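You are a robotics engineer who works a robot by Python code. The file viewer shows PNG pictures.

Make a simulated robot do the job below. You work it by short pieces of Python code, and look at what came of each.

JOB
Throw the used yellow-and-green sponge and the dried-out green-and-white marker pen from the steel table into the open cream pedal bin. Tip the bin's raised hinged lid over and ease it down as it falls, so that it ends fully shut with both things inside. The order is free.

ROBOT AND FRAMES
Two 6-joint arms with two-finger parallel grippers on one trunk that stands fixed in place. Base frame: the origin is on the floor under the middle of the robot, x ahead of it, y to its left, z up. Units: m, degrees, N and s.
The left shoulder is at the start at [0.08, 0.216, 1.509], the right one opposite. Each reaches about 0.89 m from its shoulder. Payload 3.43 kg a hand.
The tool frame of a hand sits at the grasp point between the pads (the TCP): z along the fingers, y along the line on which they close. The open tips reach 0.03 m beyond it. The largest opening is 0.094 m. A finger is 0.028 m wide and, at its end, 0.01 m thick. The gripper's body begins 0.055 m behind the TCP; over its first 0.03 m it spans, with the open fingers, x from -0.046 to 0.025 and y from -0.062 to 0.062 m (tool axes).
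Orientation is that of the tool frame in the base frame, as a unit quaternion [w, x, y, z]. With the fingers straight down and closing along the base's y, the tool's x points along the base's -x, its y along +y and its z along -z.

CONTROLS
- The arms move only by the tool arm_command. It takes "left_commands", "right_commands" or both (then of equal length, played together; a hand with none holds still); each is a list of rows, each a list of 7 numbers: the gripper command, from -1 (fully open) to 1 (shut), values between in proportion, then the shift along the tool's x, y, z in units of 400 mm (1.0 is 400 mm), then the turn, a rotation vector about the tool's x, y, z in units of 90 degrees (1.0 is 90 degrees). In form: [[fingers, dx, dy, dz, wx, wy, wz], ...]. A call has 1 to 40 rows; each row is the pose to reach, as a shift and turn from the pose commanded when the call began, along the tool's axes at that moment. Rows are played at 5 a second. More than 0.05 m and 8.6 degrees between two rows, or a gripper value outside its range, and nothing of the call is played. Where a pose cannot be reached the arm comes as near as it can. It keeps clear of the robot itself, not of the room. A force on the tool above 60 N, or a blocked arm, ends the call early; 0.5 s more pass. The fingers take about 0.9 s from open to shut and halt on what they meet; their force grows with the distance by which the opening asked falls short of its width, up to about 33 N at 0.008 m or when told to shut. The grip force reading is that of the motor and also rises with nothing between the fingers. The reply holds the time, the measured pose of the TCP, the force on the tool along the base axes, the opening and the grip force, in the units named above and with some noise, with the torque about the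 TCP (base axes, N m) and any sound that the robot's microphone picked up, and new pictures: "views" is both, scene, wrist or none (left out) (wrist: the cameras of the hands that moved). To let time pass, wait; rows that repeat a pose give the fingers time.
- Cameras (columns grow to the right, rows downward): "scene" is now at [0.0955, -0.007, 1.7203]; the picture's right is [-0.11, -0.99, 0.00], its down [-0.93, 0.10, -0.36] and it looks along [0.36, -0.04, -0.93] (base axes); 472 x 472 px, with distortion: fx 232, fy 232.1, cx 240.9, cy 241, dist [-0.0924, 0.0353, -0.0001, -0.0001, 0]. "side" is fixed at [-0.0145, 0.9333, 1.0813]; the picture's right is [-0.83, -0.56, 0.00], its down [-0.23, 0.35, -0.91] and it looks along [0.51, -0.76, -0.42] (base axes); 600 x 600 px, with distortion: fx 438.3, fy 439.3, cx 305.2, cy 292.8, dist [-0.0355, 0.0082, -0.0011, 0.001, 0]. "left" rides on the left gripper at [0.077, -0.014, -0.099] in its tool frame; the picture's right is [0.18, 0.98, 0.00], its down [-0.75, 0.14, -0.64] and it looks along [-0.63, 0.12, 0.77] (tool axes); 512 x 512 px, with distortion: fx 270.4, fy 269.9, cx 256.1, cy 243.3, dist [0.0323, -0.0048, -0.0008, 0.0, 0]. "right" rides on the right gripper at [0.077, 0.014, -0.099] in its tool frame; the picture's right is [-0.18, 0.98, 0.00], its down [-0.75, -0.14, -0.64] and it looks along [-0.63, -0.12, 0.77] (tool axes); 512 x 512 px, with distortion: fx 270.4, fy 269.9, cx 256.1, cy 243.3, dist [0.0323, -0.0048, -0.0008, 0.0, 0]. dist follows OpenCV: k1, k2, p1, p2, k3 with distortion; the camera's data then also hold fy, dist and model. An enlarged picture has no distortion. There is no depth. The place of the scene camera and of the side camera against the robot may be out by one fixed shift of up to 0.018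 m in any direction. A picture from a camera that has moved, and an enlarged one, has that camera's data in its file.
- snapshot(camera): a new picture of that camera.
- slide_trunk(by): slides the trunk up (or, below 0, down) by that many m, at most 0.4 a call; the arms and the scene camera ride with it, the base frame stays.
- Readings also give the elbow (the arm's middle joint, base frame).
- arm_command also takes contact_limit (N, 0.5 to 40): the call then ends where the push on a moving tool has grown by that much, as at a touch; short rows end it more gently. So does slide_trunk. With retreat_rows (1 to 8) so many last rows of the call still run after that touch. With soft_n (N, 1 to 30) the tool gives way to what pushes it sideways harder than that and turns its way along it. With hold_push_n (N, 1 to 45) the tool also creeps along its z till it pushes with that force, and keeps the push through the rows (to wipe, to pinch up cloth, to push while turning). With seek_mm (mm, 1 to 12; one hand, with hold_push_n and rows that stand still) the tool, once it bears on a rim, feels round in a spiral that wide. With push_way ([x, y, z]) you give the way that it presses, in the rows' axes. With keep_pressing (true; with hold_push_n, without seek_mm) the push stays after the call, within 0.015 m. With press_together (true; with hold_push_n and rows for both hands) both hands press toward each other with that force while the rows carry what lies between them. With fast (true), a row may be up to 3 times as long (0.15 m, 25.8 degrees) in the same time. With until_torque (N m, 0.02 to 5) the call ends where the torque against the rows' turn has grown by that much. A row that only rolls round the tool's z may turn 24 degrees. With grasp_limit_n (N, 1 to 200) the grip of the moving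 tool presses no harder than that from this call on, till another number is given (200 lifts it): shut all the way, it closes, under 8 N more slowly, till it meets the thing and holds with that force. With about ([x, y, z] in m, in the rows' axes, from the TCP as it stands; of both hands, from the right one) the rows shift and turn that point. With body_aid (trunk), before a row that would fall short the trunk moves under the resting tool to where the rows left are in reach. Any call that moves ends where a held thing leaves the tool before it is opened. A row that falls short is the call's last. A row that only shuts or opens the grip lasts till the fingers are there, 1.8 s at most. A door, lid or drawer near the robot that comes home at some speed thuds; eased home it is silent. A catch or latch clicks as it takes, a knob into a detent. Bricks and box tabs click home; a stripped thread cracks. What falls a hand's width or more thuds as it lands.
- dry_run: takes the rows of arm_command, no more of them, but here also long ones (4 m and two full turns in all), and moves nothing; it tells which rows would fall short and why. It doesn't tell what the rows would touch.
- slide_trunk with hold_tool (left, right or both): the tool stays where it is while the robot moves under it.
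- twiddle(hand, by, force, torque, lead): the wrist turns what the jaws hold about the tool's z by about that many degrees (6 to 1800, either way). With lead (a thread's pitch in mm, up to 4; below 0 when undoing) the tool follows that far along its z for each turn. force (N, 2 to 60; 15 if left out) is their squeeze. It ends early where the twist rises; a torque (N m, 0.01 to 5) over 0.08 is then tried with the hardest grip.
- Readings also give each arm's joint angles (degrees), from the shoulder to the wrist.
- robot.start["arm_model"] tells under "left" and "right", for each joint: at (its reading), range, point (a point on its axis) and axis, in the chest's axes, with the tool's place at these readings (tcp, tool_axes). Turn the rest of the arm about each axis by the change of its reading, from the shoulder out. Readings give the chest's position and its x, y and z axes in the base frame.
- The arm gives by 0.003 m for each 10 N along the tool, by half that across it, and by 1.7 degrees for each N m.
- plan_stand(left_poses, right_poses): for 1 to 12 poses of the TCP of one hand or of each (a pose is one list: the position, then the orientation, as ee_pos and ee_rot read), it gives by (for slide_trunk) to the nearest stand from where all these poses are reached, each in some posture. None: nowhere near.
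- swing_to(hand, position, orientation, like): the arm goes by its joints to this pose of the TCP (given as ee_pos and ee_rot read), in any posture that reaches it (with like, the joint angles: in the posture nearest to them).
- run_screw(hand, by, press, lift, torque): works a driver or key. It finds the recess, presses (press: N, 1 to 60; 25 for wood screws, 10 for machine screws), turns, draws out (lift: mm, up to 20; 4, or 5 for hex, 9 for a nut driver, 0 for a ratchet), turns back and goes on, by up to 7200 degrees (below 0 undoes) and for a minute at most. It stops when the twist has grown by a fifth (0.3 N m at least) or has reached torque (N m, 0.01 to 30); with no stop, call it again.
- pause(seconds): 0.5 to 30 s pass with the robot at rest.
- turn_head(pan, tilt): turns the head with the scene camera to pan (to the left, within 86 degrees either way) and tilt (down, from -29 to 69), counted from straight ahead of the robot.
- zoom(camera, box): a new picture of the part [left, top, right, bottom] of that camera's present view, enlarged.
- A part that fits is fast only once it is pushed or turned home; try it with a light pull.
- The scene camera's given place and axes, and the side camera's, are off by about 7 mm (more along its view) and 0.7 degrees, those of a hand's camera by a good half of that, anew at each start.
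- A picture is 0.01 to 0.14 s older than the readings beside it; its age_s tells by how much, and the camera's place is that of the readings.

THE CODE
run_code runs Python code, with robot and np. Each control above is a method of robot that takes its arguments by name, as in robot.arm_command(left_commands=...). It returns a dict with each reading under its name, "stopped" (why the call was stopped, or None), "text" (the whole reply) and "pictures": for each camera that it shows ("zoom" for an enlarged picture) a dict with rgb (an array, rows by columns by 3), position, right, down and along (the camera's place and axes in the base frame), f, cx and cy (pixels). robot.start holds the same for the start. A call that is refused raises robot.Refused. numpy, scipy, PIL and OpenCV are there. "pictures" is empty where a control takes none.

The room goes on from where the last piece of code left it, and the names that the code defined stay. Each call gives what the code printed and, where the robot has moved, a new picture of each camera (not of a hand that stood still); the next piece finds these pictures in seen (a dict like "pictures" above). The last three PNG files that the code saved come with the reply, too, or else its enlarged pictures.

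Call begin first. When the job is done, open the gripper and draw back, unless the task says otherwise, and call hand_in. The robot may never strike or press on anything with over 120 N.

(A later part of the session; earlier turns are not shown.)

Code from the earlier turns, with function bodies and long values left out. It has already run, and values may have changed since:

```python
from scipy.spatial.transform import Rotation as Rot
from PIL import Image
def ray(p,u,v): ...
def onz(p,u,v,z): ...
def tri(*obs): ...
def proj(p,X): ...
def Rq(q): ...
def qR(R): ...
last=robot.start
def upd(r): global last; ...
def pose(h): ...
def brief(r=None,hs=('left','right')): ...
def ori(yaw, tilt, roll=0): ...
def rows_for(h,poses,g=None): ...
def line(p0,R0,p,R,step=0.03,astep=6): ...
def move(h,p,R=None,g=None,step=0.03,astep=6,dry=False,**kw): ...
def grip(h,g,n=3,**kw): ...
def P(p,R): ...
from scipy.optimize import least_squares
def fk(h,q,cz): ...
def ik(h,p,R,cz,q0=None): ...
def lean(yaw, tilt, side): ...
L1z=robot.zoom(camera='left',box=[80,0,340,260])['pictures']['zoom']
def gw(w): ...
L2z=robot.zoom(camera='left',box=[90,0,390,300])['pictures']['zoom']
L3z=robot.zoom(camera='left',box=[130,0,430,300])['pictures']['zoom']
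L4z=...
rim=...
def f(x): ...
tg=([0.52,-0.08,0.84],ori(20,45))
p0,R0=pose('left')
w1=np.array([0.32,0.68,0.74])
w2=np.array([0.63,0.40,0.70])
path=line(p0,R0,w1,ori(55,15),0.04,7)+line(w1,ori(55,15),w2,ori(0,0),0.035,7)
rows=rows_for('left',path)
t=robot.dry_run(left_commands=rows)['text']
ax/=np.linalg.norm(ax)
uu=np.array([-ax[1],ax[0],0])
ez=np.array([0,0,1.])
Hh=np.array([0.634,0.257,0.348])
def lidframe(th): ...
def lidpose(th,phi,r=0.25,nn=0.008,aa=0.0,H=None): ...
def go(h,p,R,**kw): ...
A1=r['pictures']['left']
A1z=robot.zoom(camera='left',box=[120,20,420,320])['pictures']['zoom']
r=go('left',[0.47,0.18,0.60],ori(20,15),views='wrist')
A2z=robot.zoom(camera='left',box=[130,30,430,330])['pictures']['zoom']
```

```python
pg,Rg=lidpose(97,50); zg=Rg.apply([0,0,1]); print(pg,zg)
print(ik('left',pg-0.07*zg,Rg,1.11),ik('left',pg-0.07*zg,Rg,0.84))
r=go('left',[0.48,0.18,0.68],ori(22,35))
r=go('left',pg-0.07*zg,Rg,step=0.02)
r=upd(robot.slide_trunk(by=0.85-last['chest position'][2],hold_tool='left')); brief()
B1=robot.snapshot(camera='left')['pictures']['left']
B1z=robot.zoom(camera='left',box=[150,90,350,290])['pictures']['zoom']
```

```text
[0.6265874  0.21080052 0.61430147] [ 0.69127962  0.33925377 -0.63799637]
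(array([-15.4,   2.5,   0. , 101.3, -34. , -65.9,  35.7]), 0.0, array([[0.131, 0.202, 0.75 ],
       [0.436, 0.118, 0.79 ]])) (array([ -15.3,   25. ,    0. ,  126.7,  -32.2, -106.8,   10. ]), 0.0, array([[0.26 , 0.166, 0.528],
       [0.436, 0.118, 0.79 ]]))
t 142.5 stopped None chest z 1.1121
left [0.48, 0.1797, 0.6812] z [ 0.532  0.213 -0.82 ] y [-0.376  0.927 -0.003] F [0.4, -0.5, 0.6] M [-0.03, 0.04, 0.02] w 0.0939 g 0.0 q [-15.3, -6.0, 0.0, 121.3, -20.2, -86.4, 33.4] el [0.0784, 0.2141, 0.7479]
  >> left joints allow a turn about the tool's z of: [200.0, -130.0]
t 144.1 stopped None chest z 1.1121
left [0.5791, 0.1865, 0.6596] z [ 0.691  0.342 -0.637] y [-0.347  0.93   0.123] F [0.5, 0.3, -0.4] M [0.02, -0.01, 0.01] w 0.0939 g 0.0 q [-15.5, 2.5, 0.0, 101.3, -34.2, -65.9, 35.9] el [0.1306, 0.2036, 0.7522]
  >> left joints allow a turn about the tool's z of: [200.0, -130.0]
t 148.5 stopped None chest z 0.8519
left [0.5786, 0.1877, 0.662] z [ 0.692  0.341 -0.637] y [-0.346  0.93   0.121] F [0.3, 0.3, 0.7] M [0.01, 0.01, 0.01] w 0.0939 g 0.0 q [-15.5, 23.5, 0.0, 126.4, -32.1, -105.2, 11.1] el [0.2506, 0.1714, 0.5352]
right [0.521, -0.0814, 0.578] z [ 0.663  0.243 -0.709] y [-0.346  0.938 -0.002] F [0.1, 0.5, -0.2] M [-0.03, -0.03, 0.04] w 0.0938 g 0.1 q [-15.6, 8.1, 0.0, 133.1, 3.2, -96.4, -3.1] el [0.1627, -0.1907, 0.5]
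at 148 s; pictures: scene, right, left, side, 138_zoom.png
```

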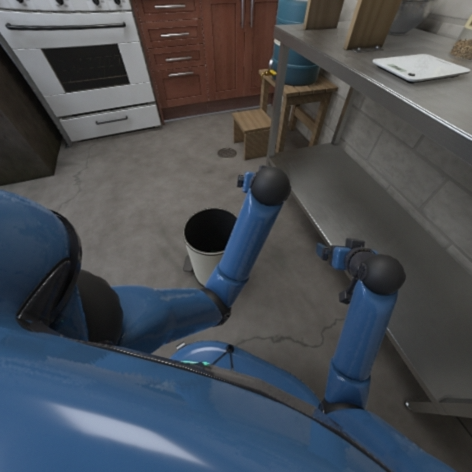

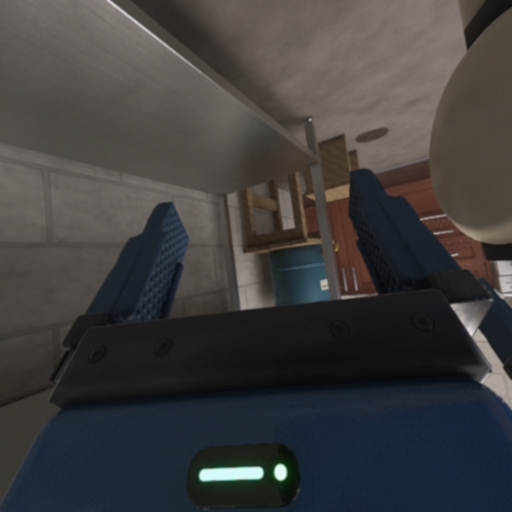

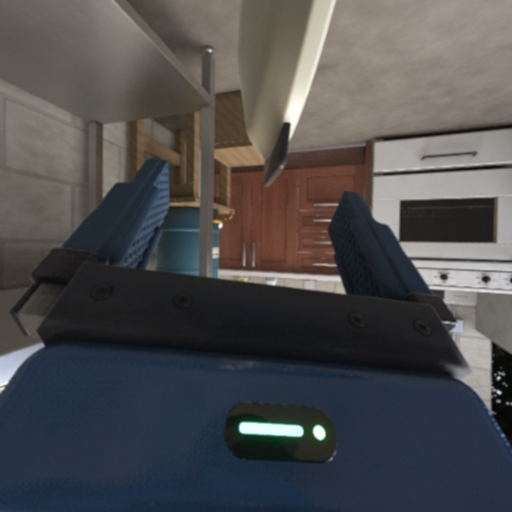

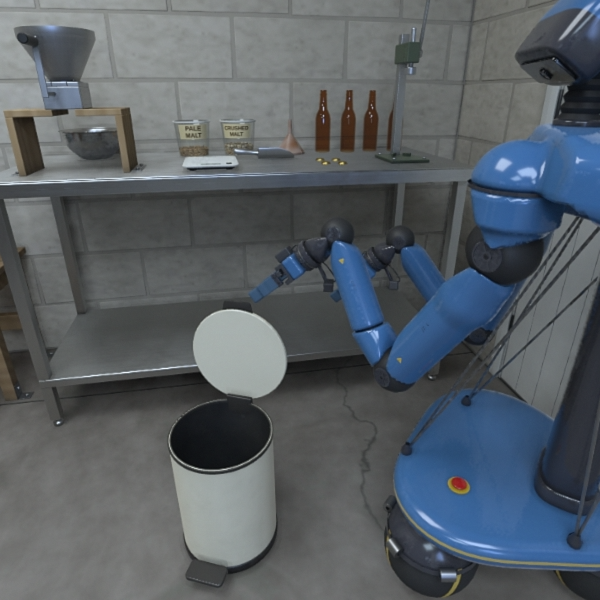

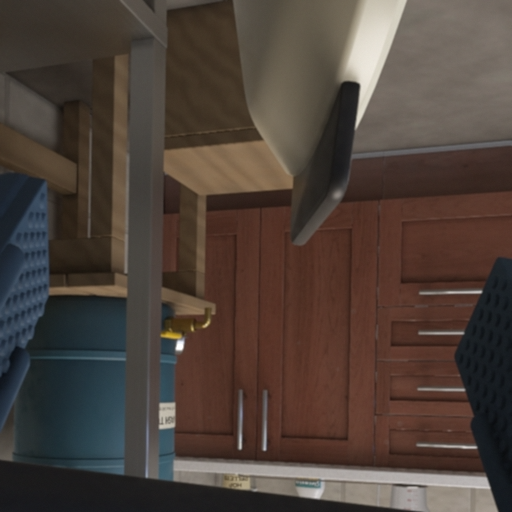

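```python
r=go('right',[0.56,0.04,0.42],ori(62,35),views='wrist'); C1=r['pictures']['right']
c=proj(C1,Hh)[0];print(c)
C1z=robot.zoom(camera='right',box=[int(c[0]-70),int(c[1]-70),int(c[0]+70),int(c[1]+70)])['pictures']['zoom']
```

```text
t 150.6 stopped None chest z 0.8519
right [0.5593, 0.0399, 0.4196] z [ 0.267  0.51  -0.818] y [-0.884  0.467  0.003] F [-0.5, 0.1, 0.2] M [0.02, 0.0, -0.01] w 0.0938 g 0.0 q [-19.8, 16.5, 0.0, 93.2, 23.1, -82.9, -39.6] el [0.2135, -0.1692, 0.5171]
  >> right joints allow a turn about the tool's z of: [210.0, -130.0]
[301.98031113 226.47672449]
at 151 s; pictures: scene, right, side, 142_zoom.png
```

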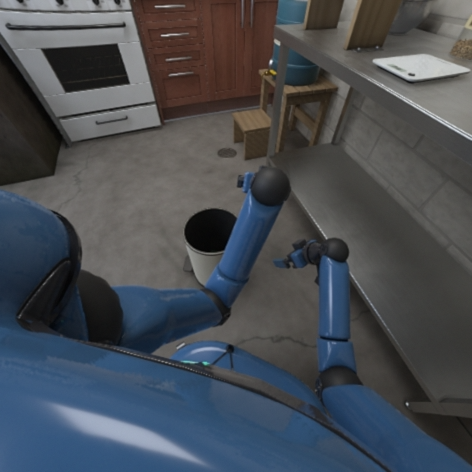

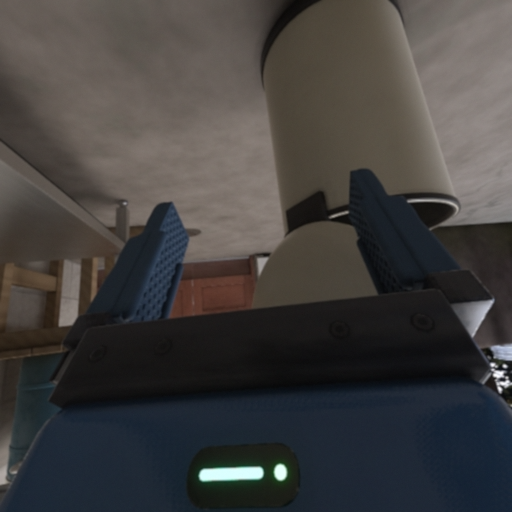

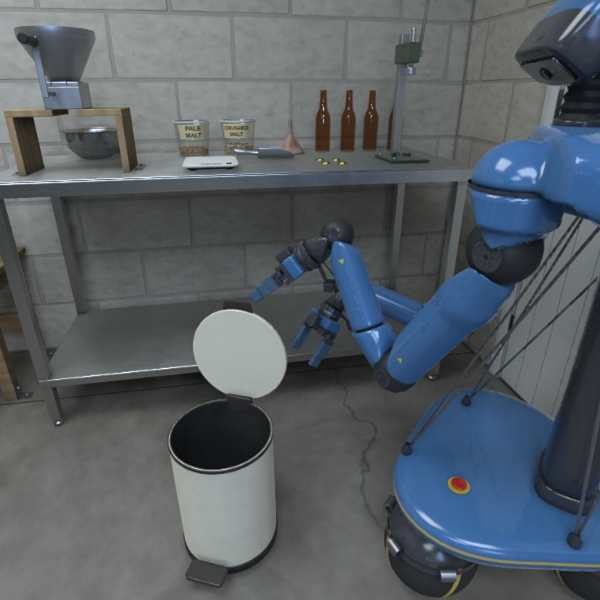

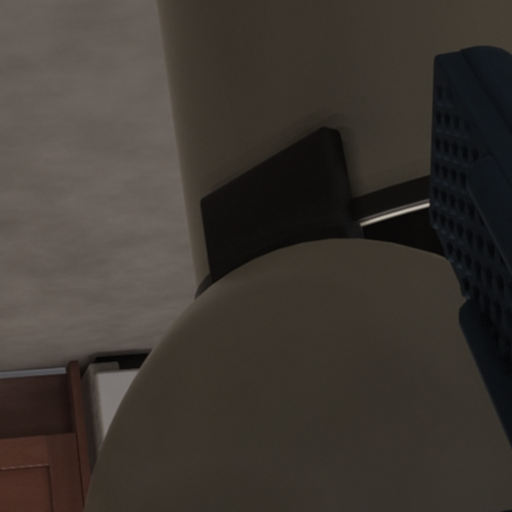

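```python
lidpts=[(L4z,[(170,242),(130,247),(100,259),(290,264),(330,292),(360,330),(365,355),(290,413),(220,416),(160,404),(110,380)]),
(A1z,[(100,260),(130,261),(230,297),(270,337),(295,383),(302,430)]),
(L1z,[(130,92),(170,145),(222,280),(225,360),(205,420),(53,130),(52,180),(65,260),(100,345)]),
(L3z,[(237,108),(215,230),(197,330),(181,420)]),
(A2z,[(226,187),(208,290),(184,425)]),
(B1z,[(405,2),(358,122)])]
rim['A1z']=(A1z,[(43,70),(396,80),(90,204),(350,210),(250,267),(380,5),(54,5)])
rim['A2z']=(A2z,[(370,143),(484,225),(310,343),(270,173),(440,305),(240,318),(450,166)])
tt=np.linspace(0,2*np.pi,2000)
def dcurve(p,X,uvs):
    U=proj(p,X); return [np.min(np.linalg.norm(U-np.array(uv),axis=1)) for uv in uvs]
def lidc(x):
    yaw,th=np.radians(x[4]),np.radians(x[5]); a=np.array([np.cos(yaw),np.sin(yaw),0]);u=np.array([-a[1],a[0],0]); e=np.cos(th)*u+np.sin(th)*ez
    return x[:3]+x[3]*(np.outer(np.cos(tt),a)+np.outer(np.sin(tt),e))
def rayd(p,X,uvs):
    out=[]
    for uv in uvs:
        o,r=ray(p,*uv); D=X-o; d=np.linalg.norm(D-np.outer(D@r,r),axis=1); out.append(d.min())
    return out
s=least_squares(lambda x:np.concatenate([rayd(p,lidc(x),uvs) for p,uvs in lidpts]),[0.638,0.246,0.467,0.121,20.3,97],x_scale=[.01,.01,.01,.01,2,2],diff_step=1e-3)
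print(s.x.round(4),np.round(s.fun*1000,1)); lf=s.x
def f(x):
    return [np.linalg.norm(onz(p,u,v,x[2])[:2]-x[:2])-x[3] for p,uvs in rim.values() for u,v in uvs]
s=least_squares(f,[0.59,0.37,0.36,0.11]);print(s.x.round(4),np.round(s.fun*1000,1)); rimfit=s.x
t1=tri((B1z,343,193),(L4z,152,441),(L1z,40,304)); t2=tri((B1z,300,245),(L4z,261,453),(L3z,168,428)); t3=tri((B1z,355,84),(L4z,152,409),(L1z,60,276),(L3z,186,320))
print(t1,t2,t3)
print('hinge',tri((L3z,228,190),(L4z,195,238),(L2z,86,173),(L1z,199,181),(A1z,136,257)),tri((L3z,216,255),(L4z,261,250),(L2z,124,236),(L1z,221,259),(A1z,212,279)))
```

```text
[ 0.6367  0.2492  0.4713  0.121  20.5416 94.2038] [0.5 1.4 1.  0.8 1.8 0.5 1.5 0.3 0.  0.5 0.5 1.  0.1 0.9 2.  1.2 0.2 1.4
 1.6 2.5 0.8 2.4 1.1 1.1 0.5 1.3 1.8 1.  1.  1.2 0.4 0.1 1.7 0.3 0.2]
[0.5917 0.3711 0.342  0.1189] [ 0.3  2.4  0.6 -3.  -2.1  0.7  2.1 -0.2  0.5 -1.6 -0.   2.5  0.6  2.1
  1.5  0.  -0.1 -0.3 -2.6  0.8 -0.6 -0.2 -0.6  0.6 -0.9 -0.2  1.1  2.6
 -0.8 -1.9  0.8  0.9  0.  -0.9  1.1 -1.6 -0.4 -1.  -0.2 -0.1  0.4 -2.3
 -0.1 -0.1  0.4 -0.4]
(array([0.6112, 0.223 , 0.6145]), [0.0006, 0.0004, 0.0009]) (array([0.6735, 0.2445, 0.6127]), [0.0019, 0.0012, 0.0023]) (array([0.6069, 0.2224, 0.5879]), [0.0017, 0.0007, 0.002, 0.0022])
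hinge (array([0.6009, 0.2496, 0.3538]), [0.0018, 0.0005, 0.0003, 0.0028, 0.0014]) (array([0.6641, 0.2721, 0.3536]), [0.0006, 0.0002, 0.0022, 0.0021, 0.001])
at 151 s; pictures: none, as the robot has not moved
```

```python
r=go('right',[0.55,-0.04,0.52],ori(45,45))
Hh=np.array([0.6347,0.2558,0.348]); ax=np.array([np.cos(np.radians(20.4)),np.sin(np.radians(20.4)),0]); uu=np.array([-ax[1],ax[0],0])
for t_ in (t1,t2,t3):
    e,n=lidframe(95); d=t_[0]-Hh; print(round(d@e,4),round(d@n,4),round(d@ax,4))
PHI=50;RC=0.259;NN=0.001;AA=0.012
for cz in (0.85,0.83,0.81):
    q=last['left_joint angles'];out=[]
    for th in (95,80,60,40,20,0,-2):
        q,err,pts=ik('left',*lidpose(th,PHI,RC,NN,AA),cz,q); out.append((th,err,q[[0,1,3,4,5,6]].astype(int).tolist()))
    print(cz,out)
pg,Rg=lidpose(95,PHI,RC,NN,AA); zg=Rg.apply([0,0,1])
r=grip('left',gw(0.035),n=5)
r=go('left',pg-0.025*zg,Rg,step=0.01,contact_limit=3,views='wrist'); B2=r['pictures']['left']
B2z=robot.zoom(camera='left',box=[180,100,340,260])['pictures']['zoom']
robot.zoom(camera='side',box=[200,255,300,355]);
```

```text
t 152.0 stopped None chest z 0.8519
right [0.548, -0.0389, 0.5212] z [ 0.503  0.496 -0.707] y [-0.702  0.712 -0.001] F [-0.1, -0.6, 0.1] M [-0.03, 0.03, -0.03] w 0.0938 g 0.1 q [-11.6, 10.0, 0.0, 117.9, 22.6, -88.0, -25.5] el [0.1755, -0.1927, 0.5029]
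  >> right joints allow a turn about the tool's z of: [190.0, -140.0]
0.2675 -0.0008 -0.0335
0.2658 0.001 0.0324
0.2409 0.0006 -0.0377
0.85 [(95, 0.0, [-7, 24, 116, -24, -94, 13]), (80, 0.0, [7, 19, 123, -3, -92, 15]), (60, 0.0, [27, 13, 121, 24, -83, 15]), (40, 0.0, [43, 10, 107, 51, -74, 7]), (20, 0.0, [52, 12, 81, 75, -71, -7]), (0, 0.0, [55, 25, 35, 97, -76, -30]), (-2, 0.0, [55, 30, 22, 100, -78, -37])]
0.83 [(95, 0.0, [-7, 26, 117, -24, -97, 11]), (80, 0.0, [7, 21, 124, -3, -95, 15]), (60, 0.0, [27, 15, 123, 24, -86, 17]), (40, 0.0, [43, 11, 109, 50, -76, 10]), (20, 0.0, [52, 12, 85, 74, -72, -3]), (0, 0.0, [55, 21, 45, 96, -76, -23]), (-2, 0.0, [55, 24, 38, 98, -77, -27])]
0.81 [(95, 0.0, [-7, 29, 117, -24, -100, 10]), (80, 0.0, [7, 24, 125, -3, -99, 15]), (60, 0.0, [27, 17, 124, 24, -89, 18]), (40, 0.0, [43, 12, 111, 50, -79, 12]), (20, 0.0, [52, 12, 88, 73, -73, 0]), (0, 0.0, [55, 19, 53, 94, -75, -18]), (-2, 0.0, [55, 20, 47, 96, -76, -20])]
t 156.4 stopped None chest z 0.8519
left [0.6148, 0.2193, 0.6424] z [ 0.699  0.324 -0.638] y [-0.346  0.933  0.095] F [0.6, -0.3, -0.6] M [0.01, 0.0, -0.02] w 0.0356 g 0.1 q [-9.0, 24.1, 0.0, 120.2, -25.7, -98.4, 12.1] el [0.2607, 0.1885, 0.537]
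  >> left joints allow a turn about the tool's z of: [180.0, -160.0]
at 156 s; pictures: scene, right, left, side, 149_zoom.png, 150_zoom.png
```

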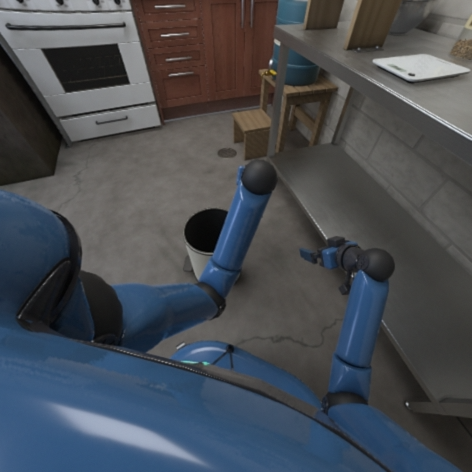

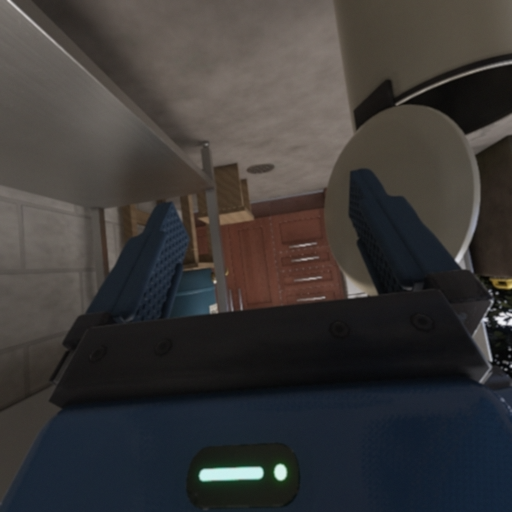

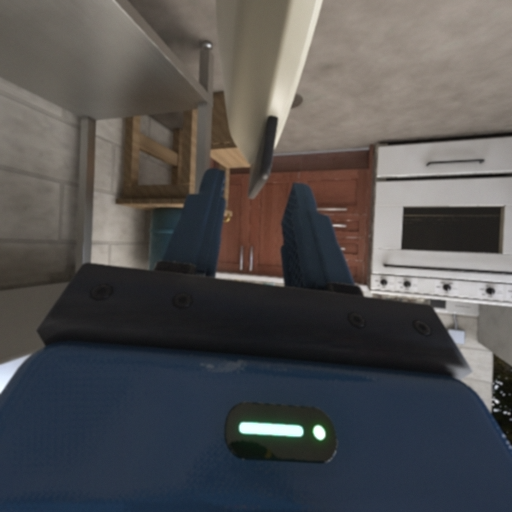

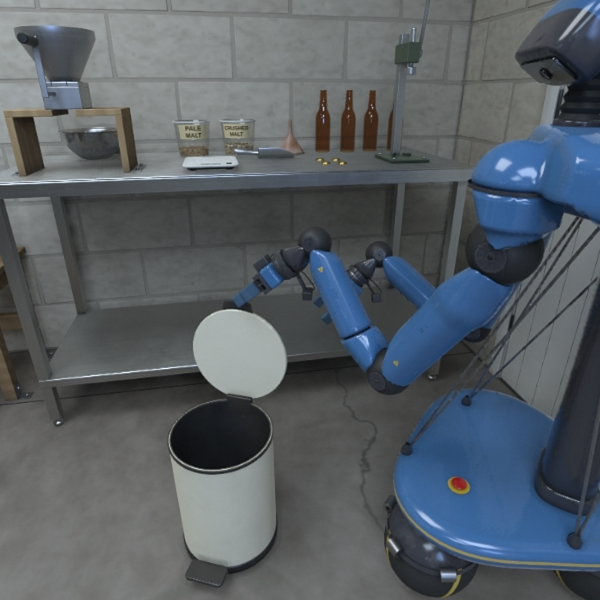

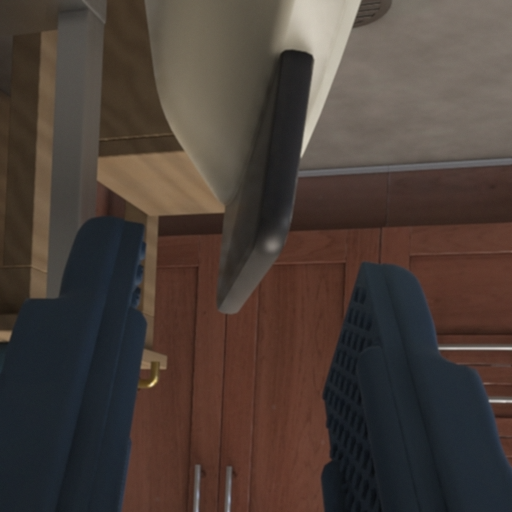

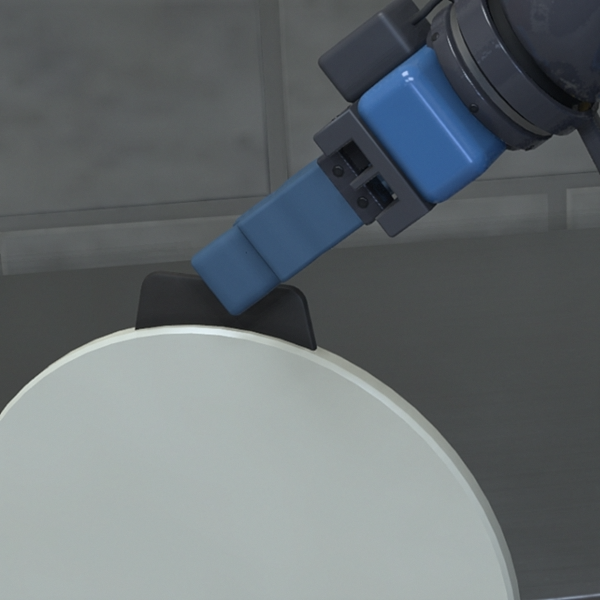

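```python
r=upd(robot.slide_trunk(by=-0.035,hold_tool='left')); brief(hs=['left'])
r=go('left',pg,Rg,step=0.005,contact_limit=2.5)
r=grip('left',gw(0.014),n=6,grasp_limit_n=6,views='wrist'); brief(hs=['left']); B3=r['pictures']['left']
def lidcoord(th,h='left'):
    p,R=pose(h); d=p+R.apply([0,0,0.03])-Hh; e,n=lidframe(th); return np.round([d@e,d@n,d@ax],4)
print(lidcoord(95))
B3z=robot.zoom(camera='left',box=[200,110,320,230])['pictures']['zoom']
robot.zoom(camera='side',box=[200,255,300,355]);
```

```text
t 157.7 stopped None chest z 0.817
left [0.6152, 0.2194, 0.6428] z [ 0.699  0.324 -0.638] y [-0.346  0.933  0.095] F [-0.5, -0.7, -0.2] M [-0.04, 0.02, 0.03] w 0.0356 g 0.1 q [-9.0, 28.7, 0.0, 121.3, -26.2, -103.4, 9.6] el [0.283, 0.1853, 0.5184]
t 159.4 stopped None chest z 0.817
left [0.6335, 0.2278, 0.6232] z [ 0.7    0.318 -0.64 ] y [-0.345  0.935  0.087] F [0.2, 0.4, 0.3] M [-0.01, 0.01, 0.0] w 0.0356 g 0.0 q [-7.2, 28.0, 0.0, 117.5, -24.1, -98.9, 11.1] el [0.2832, 0.1888, 0.5155]
  >> left joints allow a turn about the tool's z of: [180.0, -160.0]
t 162.9 stopped None chest z 0.817
left [0.633, 0.2281, 0.6229] z [ 0.698  0.317 -0.642] y [-0.345  0.935  0.087] F [-0.1, -1.0, -0.2] M [-0.05, -0.02, 0.02] w 0.0141 g 0.1 q [-7.2, 27.9, 0.0, 117.5, -24.1, -99.0, 11.1] el [0.2832, 0.1888, 0.5155]
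  >> left joints allow a turn about the tool's z of: [180.0, -160.0]
[0.2567 0.0014 0.0117]
at 163 s; pictures: scene, right, left, side, 156_zoom.png, 157_zoom.png
```

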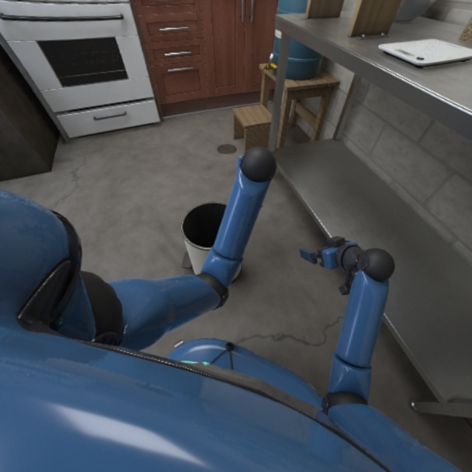

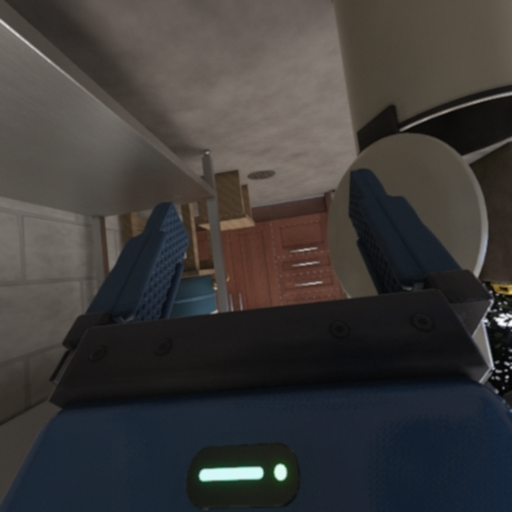

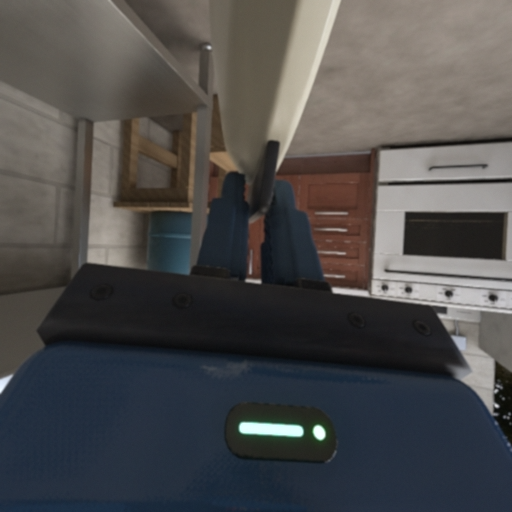

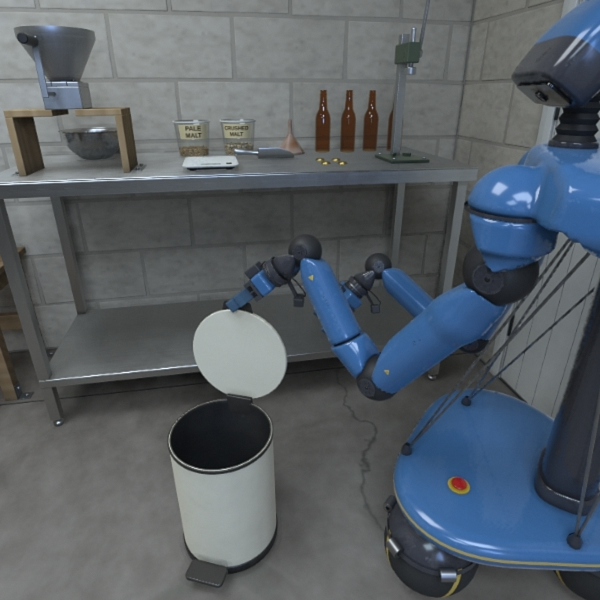

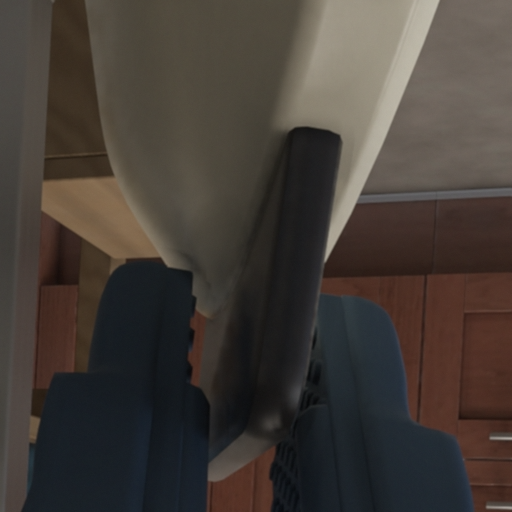

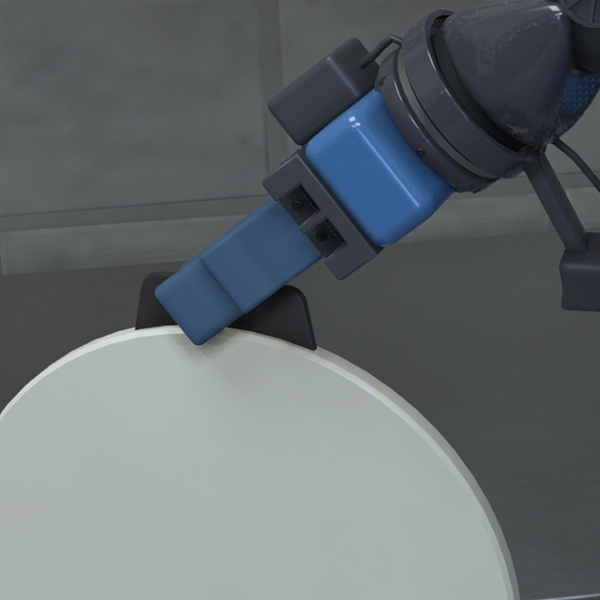

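```python
def avgpose(h='left',n=4):
    global last
    ps=[];Rs_=[]
    for i in range(n):
        r=robot.pause(seconds=0.5); ps.append(r[h+'_ee_pos']); q=r[h+'_ee_rot']; Rs_.append([q[1],q[2],q[3],q[0]])
    r=dict(r); r[h+'_ee_pos']=np.mean(ps,0).round(4).tolist(); r[h+'_ee_rot']=qR(Rot.from_quat(Rs_).mean()); last=r
def arc(t0,t1,step=2.0,lim=8,g=None):
    n=int(np.ceil(abs(t1-t0)/step))
    rows=rows_for('left',[lidpose(t,PHI,RC,NN,AA) for t in np.linspace(t0,t1,n+1)],g)
    t=robot.dry_run(left_commands=rows)['text']
    if 'every row' not in t: print(t); return None
    r=upd(robot.arm_command(left_commands=rows,contact_limit=lim,views='wrist')); brief(hs=['left']); print(lidcoord(t1)); return r
RC=0.2595
avgpose(); print(lidcoord(95))
r=go('left',*lidpose(95,PHI,RC,NN,AA))
r=grip('left',gw(0.010),n=4); avgpose(); print(lidcoord(95),last['left_gripper_width'],last['left_contact_force'])
print(robot.dry_run(left_commands=rows_for('left',[lidpose(t,PHI,RC,NN,AA) for t in np.linspace(95,-2,33)]))['text'])
r=arc(95,70)
robot.zoom(camera='left',box=[200,110,320,230]);robot.zoom(camera='side',box=[150,255,330,435]);
```

```text
[0.2567 0.0014 0.0117]
t 165.5 stopped None chest z 0.817
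left [0.6328, 0.2291, 0.6277] z [ 0.698  0.317 -0.642] y [-0.345  0.935  0.087] F [-1.4, -0.5, -0.9] M [-0.01, -0.04, 0.01] w 0.0141 g 0.1 q [-7.2, 28.4, 0.0, 117.6, -24.1, -99.5, 10.8] el [0.2821, 0.1911, 0.517]
  >> left joints allow a turn about the tool's z of: [180.0, -160.0]
[0.2606 0.0009 0.0128] 0.014 [0.1, -0.4, -0.7]
every row is in reach
t 174.8 stopped None chest z 0.817
left [0.5924, 0.339, 0.6101] z [ 0.796  0.065 -0.602] y [-0.331  0.879 -0.342] F [-0.6, 0.3, -0.5] M [-0.02, -0.01, -0.01] w 0.01 g 0.9 q [17.6, 20.1, 0.0, 126.4, 10.3, -94.2, 18.3] el [0.2332, 0.2617, 0.4859]
  >> left joints allow a turn about the tool's z of: [190.0, -150.0]
[0.2588 0.0024 0.0124]
at 175 s; pictures: scene, left, side, 173_zoom.png, 174_zoom.png
```

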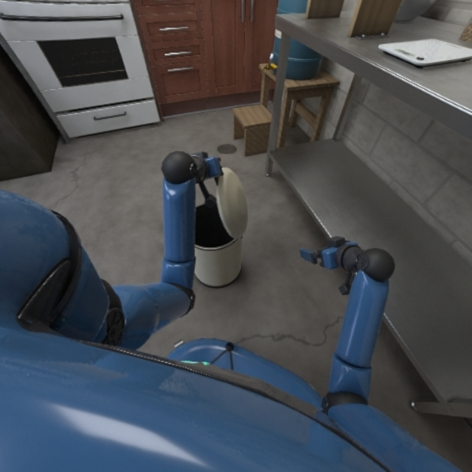

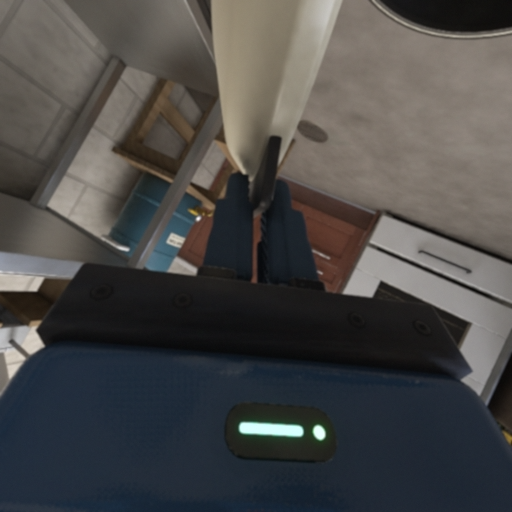

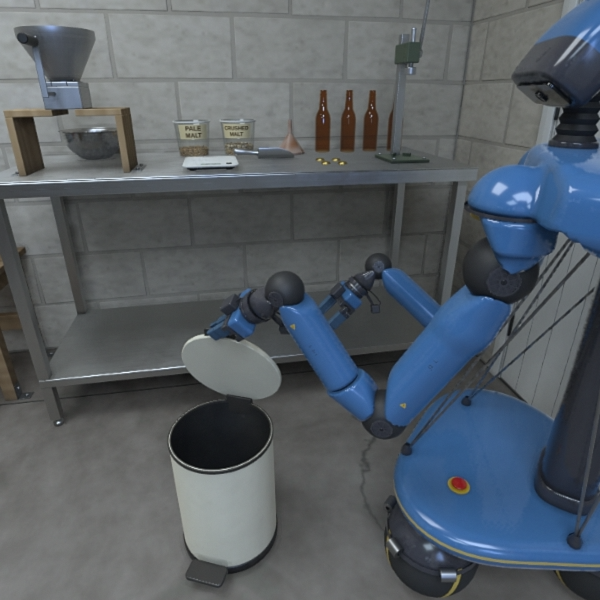

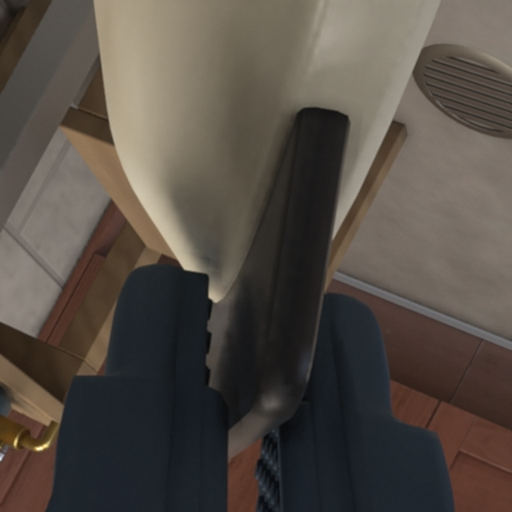

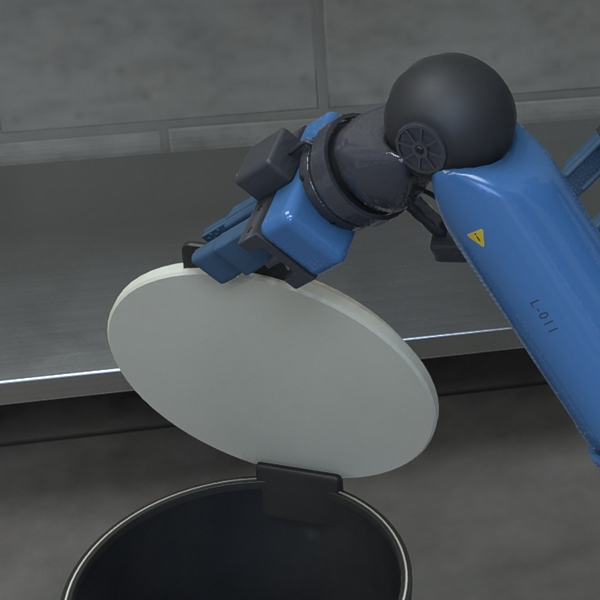

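```python
avgpose(n=3); r=arc(70,40)
robot.zoom(camera='left',box=[200,110,320,230]);robot.zoom(camera='side',box=[130,300,330,500]);
```

```text
t 182.9 stopped None chest z 0.817
left [0.5481, 0.4529, 0.5298] z [ 0.892 -0.189 -0.412] y [-0.225  0.604 -0.764] F [-0.2, 1.0, 0.2] M [0.02, 0.0, 0.01] w 0.01 g 0.6 q [44.1, 12.0, 0.0, 111.2, 50.6, -78.5, 11.9] el [0.1607, 0.2895, 0.4712]
  >> left joints allow a turn about the tool's z of: [180.0, -160.0]
[0.2624 0.0011 0.0106]
at 183 s; pictures: scene, left, side, 181_zoom.png, 182_zoom.png
```

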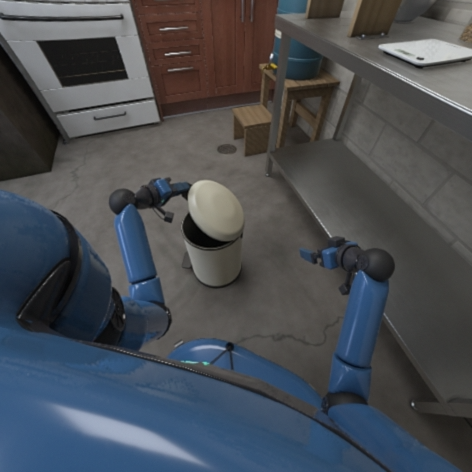

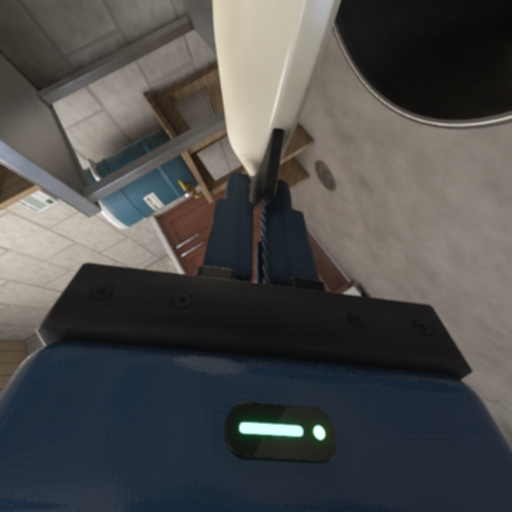

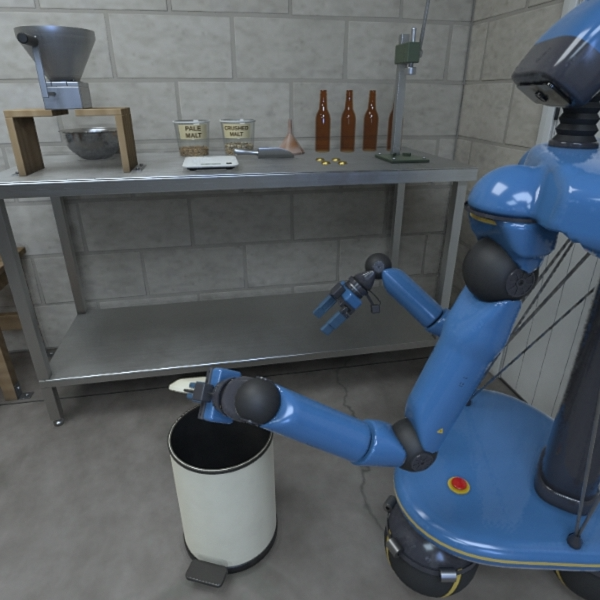

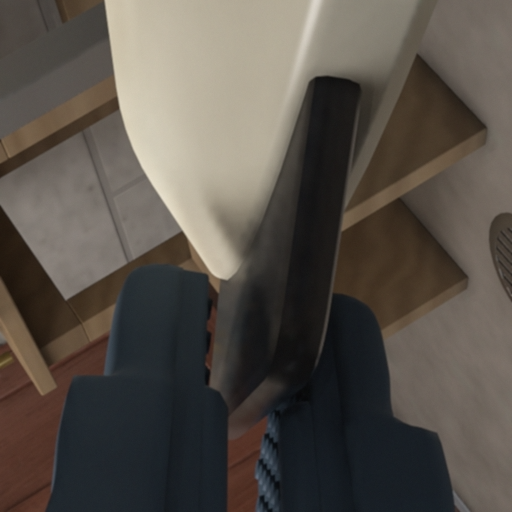

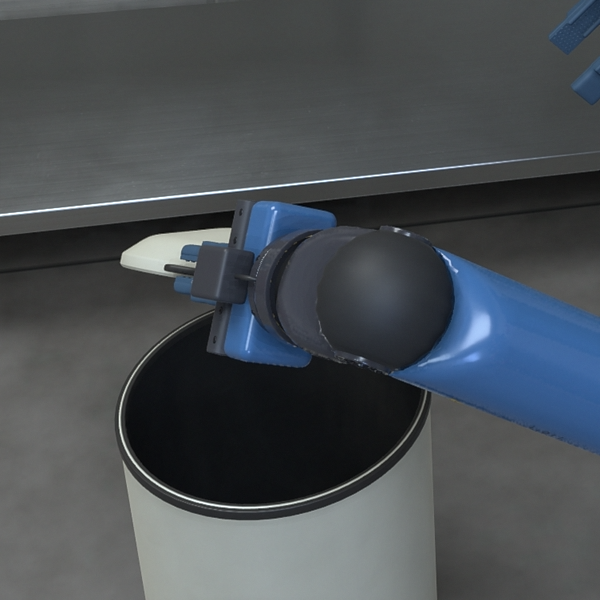

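```python
avgpose(n=3); r=arc(40,10,lim=6)
robot.zoom(camera='left',box=[200,110,320,230]);robot.zoom(camera='side',box=[130,360,310,540]);robot.zoom(camera='scene',box=[150,180,270,300]);
```

```text
t 191.1 stopped None chest z 0.817
left [0.5287, 0.511, 0.396] z [ 0.937 -0.331 -0.113] y [-0.06   0.166 -0.984] F [-0.9, 0.2, -1.6] M [-0.02, 0.01, -0.03] w 0.0101 g 0.9 q [54.7, 15.1, 0.0, 71.2, 84.3, -73.8, -9.8] el [0.157, 0.324, 0.4783]
  >> left joints allow a turn about the tool's z of: [160.0, -180.0]
[ 0.2609 -0.0007  0.0125]
at 191 s; pictures: scene, left, side, 189_zoom.png, 190_zoom.png, 191_zoom.png
```

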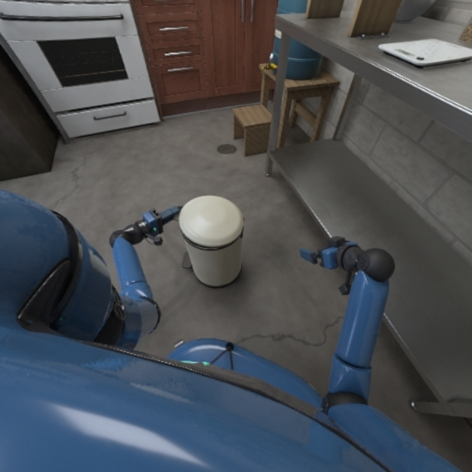

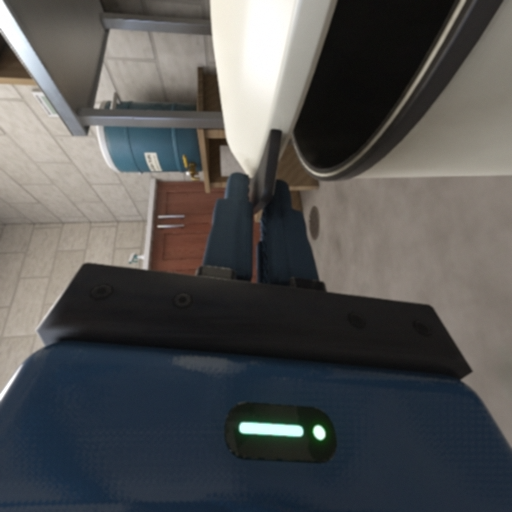

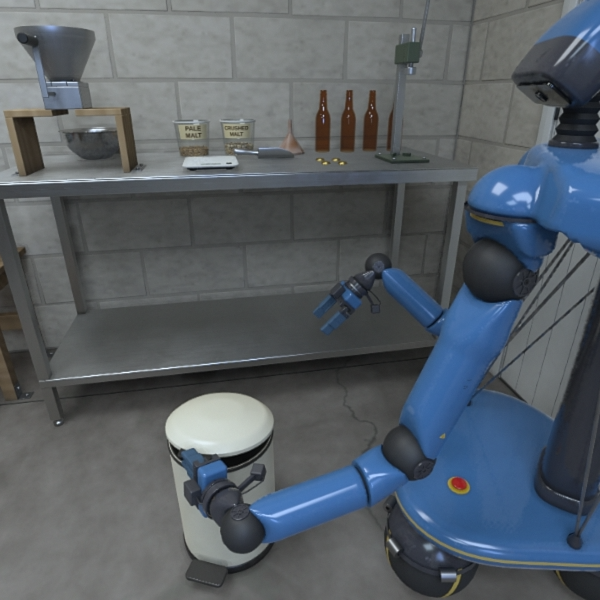

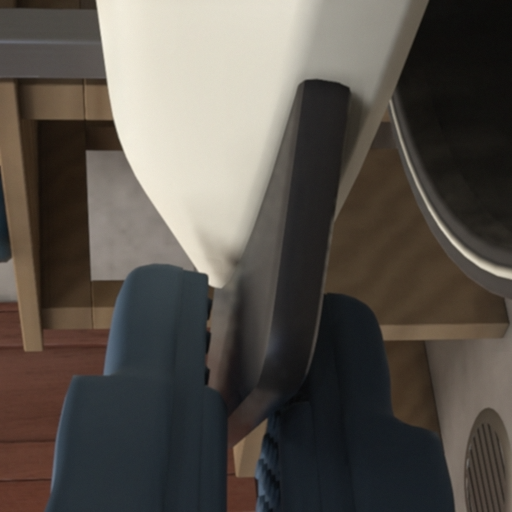

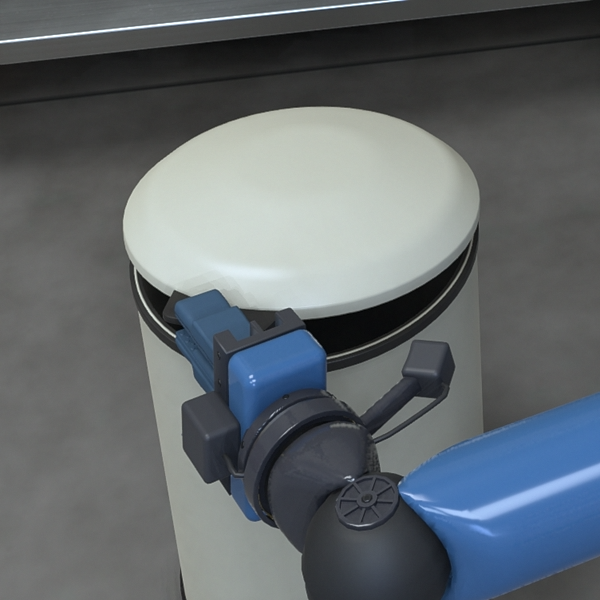

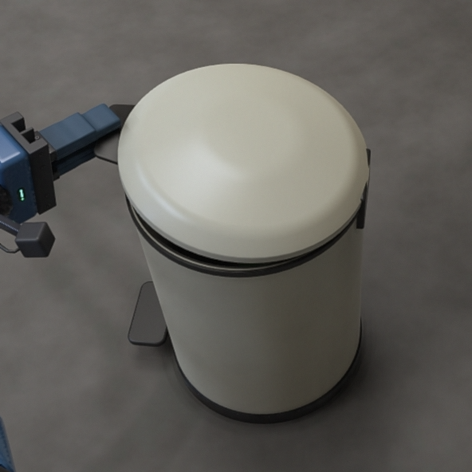

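```python
RC=0.2605
avgpose(n=3); r=arc(10,2.5,step=0.75,lim=4)
robot.zoom(camera='left',box=[200,80,360,240]);
if not r['stopped']:
    avgpose(n=3); print(last['left_contact_force']); r=arc(2.5,-0.5,step=0.25,lim=3)
    robot.zoom(camera='left',box=[200,80,360,240]);robot.zoom(camera='side',box=[130,360,310,540]);
```

```text
t 195.2 stopped None chest z 0.817
left [0.5274, 0.5115, 0.3615] z [ 0.943 -0.333 -0.025] y [-0.014  0.035 -0.999] F [-0.1, 0.2, -0.8] M [0.02, 0.03, 0.02] w 0.0101 g 0.4 q [55.1, 18.0, 0.0, 57.2, 92.5, -74.8, -16.6] el [0.1646, 0.3362, 0.4811]
  >> left joints allow a turn about the tool's z of: [150.0, -180.0]
[0.2582 0.0015 0.0116]
[0.5, 0.4, -1.0]
t 199.6 stopped stopped in row 11 (left hand): the force on the tool changed by as much as was asked; the commanded pose now lies on the row's line, as far along as the tool got chest z 0.817
left [0.5267, 0.5156, 0.3524] z [ 0.941 -0.337 -0.004] y [-0.    0.01 -1.  ] F [-1.1, 1.2, 0.0] M [-0.04, 0.02, -0.03] w 0.01 g 0.8 q [55.5, 20.0, 0.0, 51.5, 94.5, -75.8, -19.6] el [0.1693, 0.3474, 0.4889]
  >> left joints allow a turn about the tool's z of: [150.0, -190.0]
  >> stopped in row 11 (left hand): the force on the tool changed by as much as was asked; the commanded pose now lies on the row's line, as far along as the tool got
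[0.2618 0.0066 0.0123]
at 200 s; pictures: scene, left, side, 198_zoom.png, 204_zoom.png, 205_zoom.png
```

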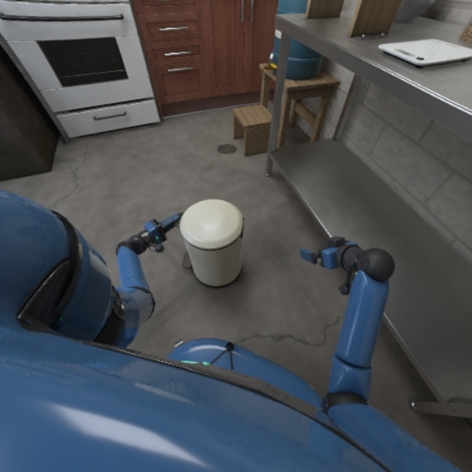

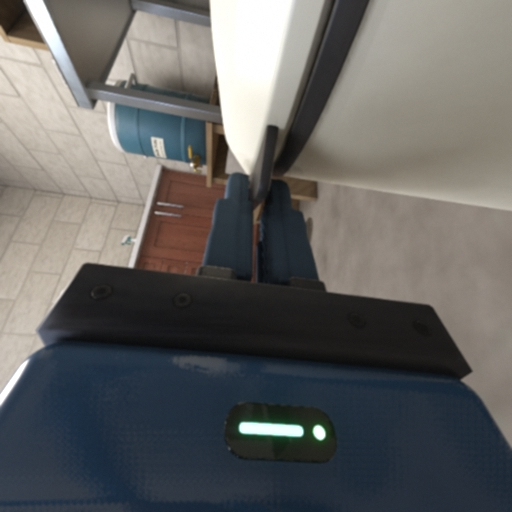

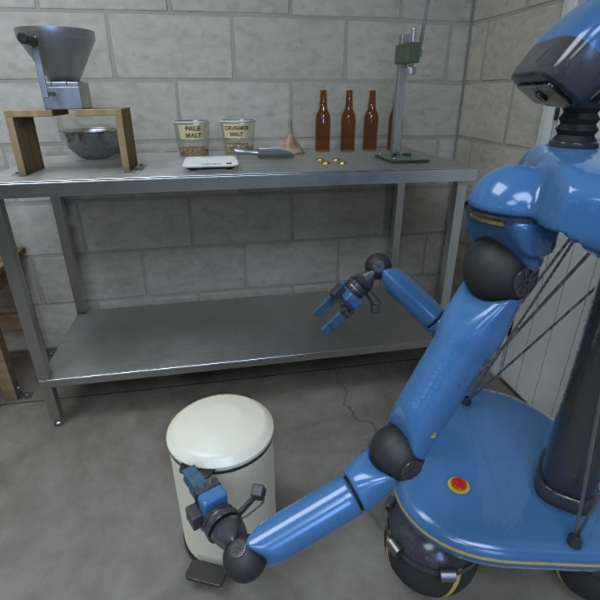

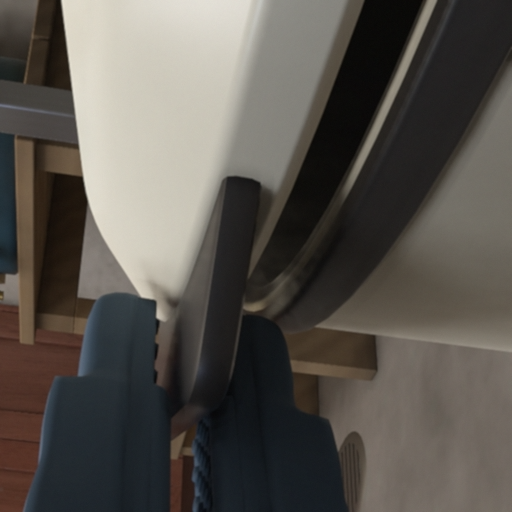

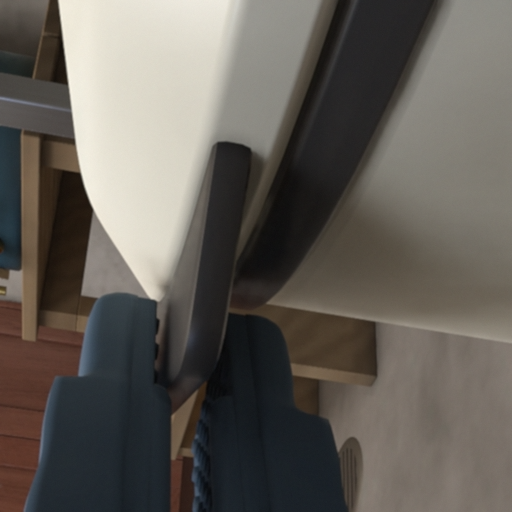

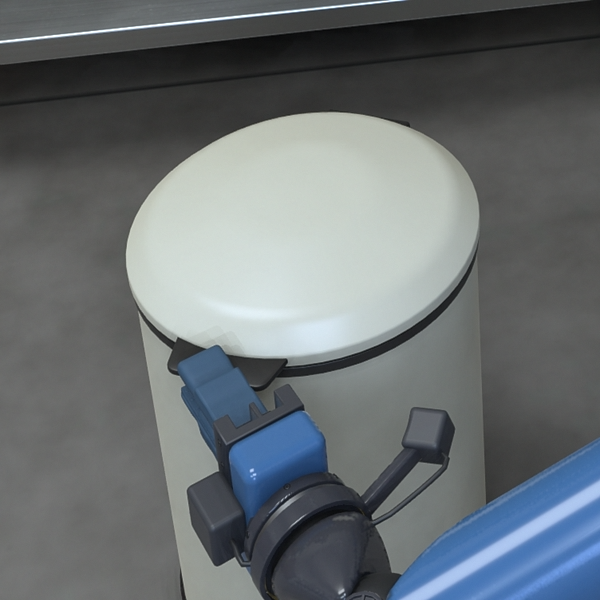

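```python
r=grip('left',gw(0.04),n=5,grasp_limit_n=200); brief(hs=['left'])
p,R=pose('left')
r=go('left',p+0.035*uu-0.03*ax,R,step=0.008,contact_limit=4)
r=grip('left',-1.0,n=5,views='wrist'); brief(hs=['left'])
robot.zoom(camera='left',box=[170,0,390,220]);robot.zoom(camera='side',box=[130,360,310,540]);
```

```text
t 201.1 stopped None chest z 0.817
left [0.5283, 0.5144, 0.3521] z [ 0.941 -0.337 -0.004] y [-0.    0.01 -1.  ] F [-0.1, 0.1, -0.1] M [-0.01, 0.01, -0.02] w 0.0397 g 0.0 q [55.3, 19.9, 0.0, 51.5, 94.6, -75.7, -19.6] el [0.1693, 0.3474, 0.4889]
  >> left joints allow a turn about the tool's z of: [150.0, -190.0]
t 203.5 stopped None chest z 0.817
left [0.4875, 0.5369, 0.3515] z [ 0.941 -0.339 -0.006] y [-0.002  0.011 -1.   ] F [1.1, -0.3, -0.3] M [0.03, -0.02, 0.01] w 0.0397 g 0.2 q [61.3, 19.2, 0.0, 52.6, 92.5, -81.3, -18.9] el [0.1516, 0.3485, 0.4894]
  >> left joints allow a turn about the tool's z of: [150.0, -190.0]
t 205.4 stopped None chest z 0.817
left [0.4876, 0.5373, 0.3513] z [ 0.941 -0.339 -0.006] y [-0.002  0.011 -1.   ] F [0.7, -0.3, 0.9] M [0.02, 0.0, 0.04] w 0.0942 g 0.0 q [61.3, 19.3, 0.0, 52.4, 92.5, -81.3, -19.0] el [0.1516, 0.3485, 0.4894]
  >> left joints allow a turn about the tool's z of: [150.0, -190.0]
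at 205 s; pictures: scene, left, side, 211_zoom.png, 212_zoom.png
```

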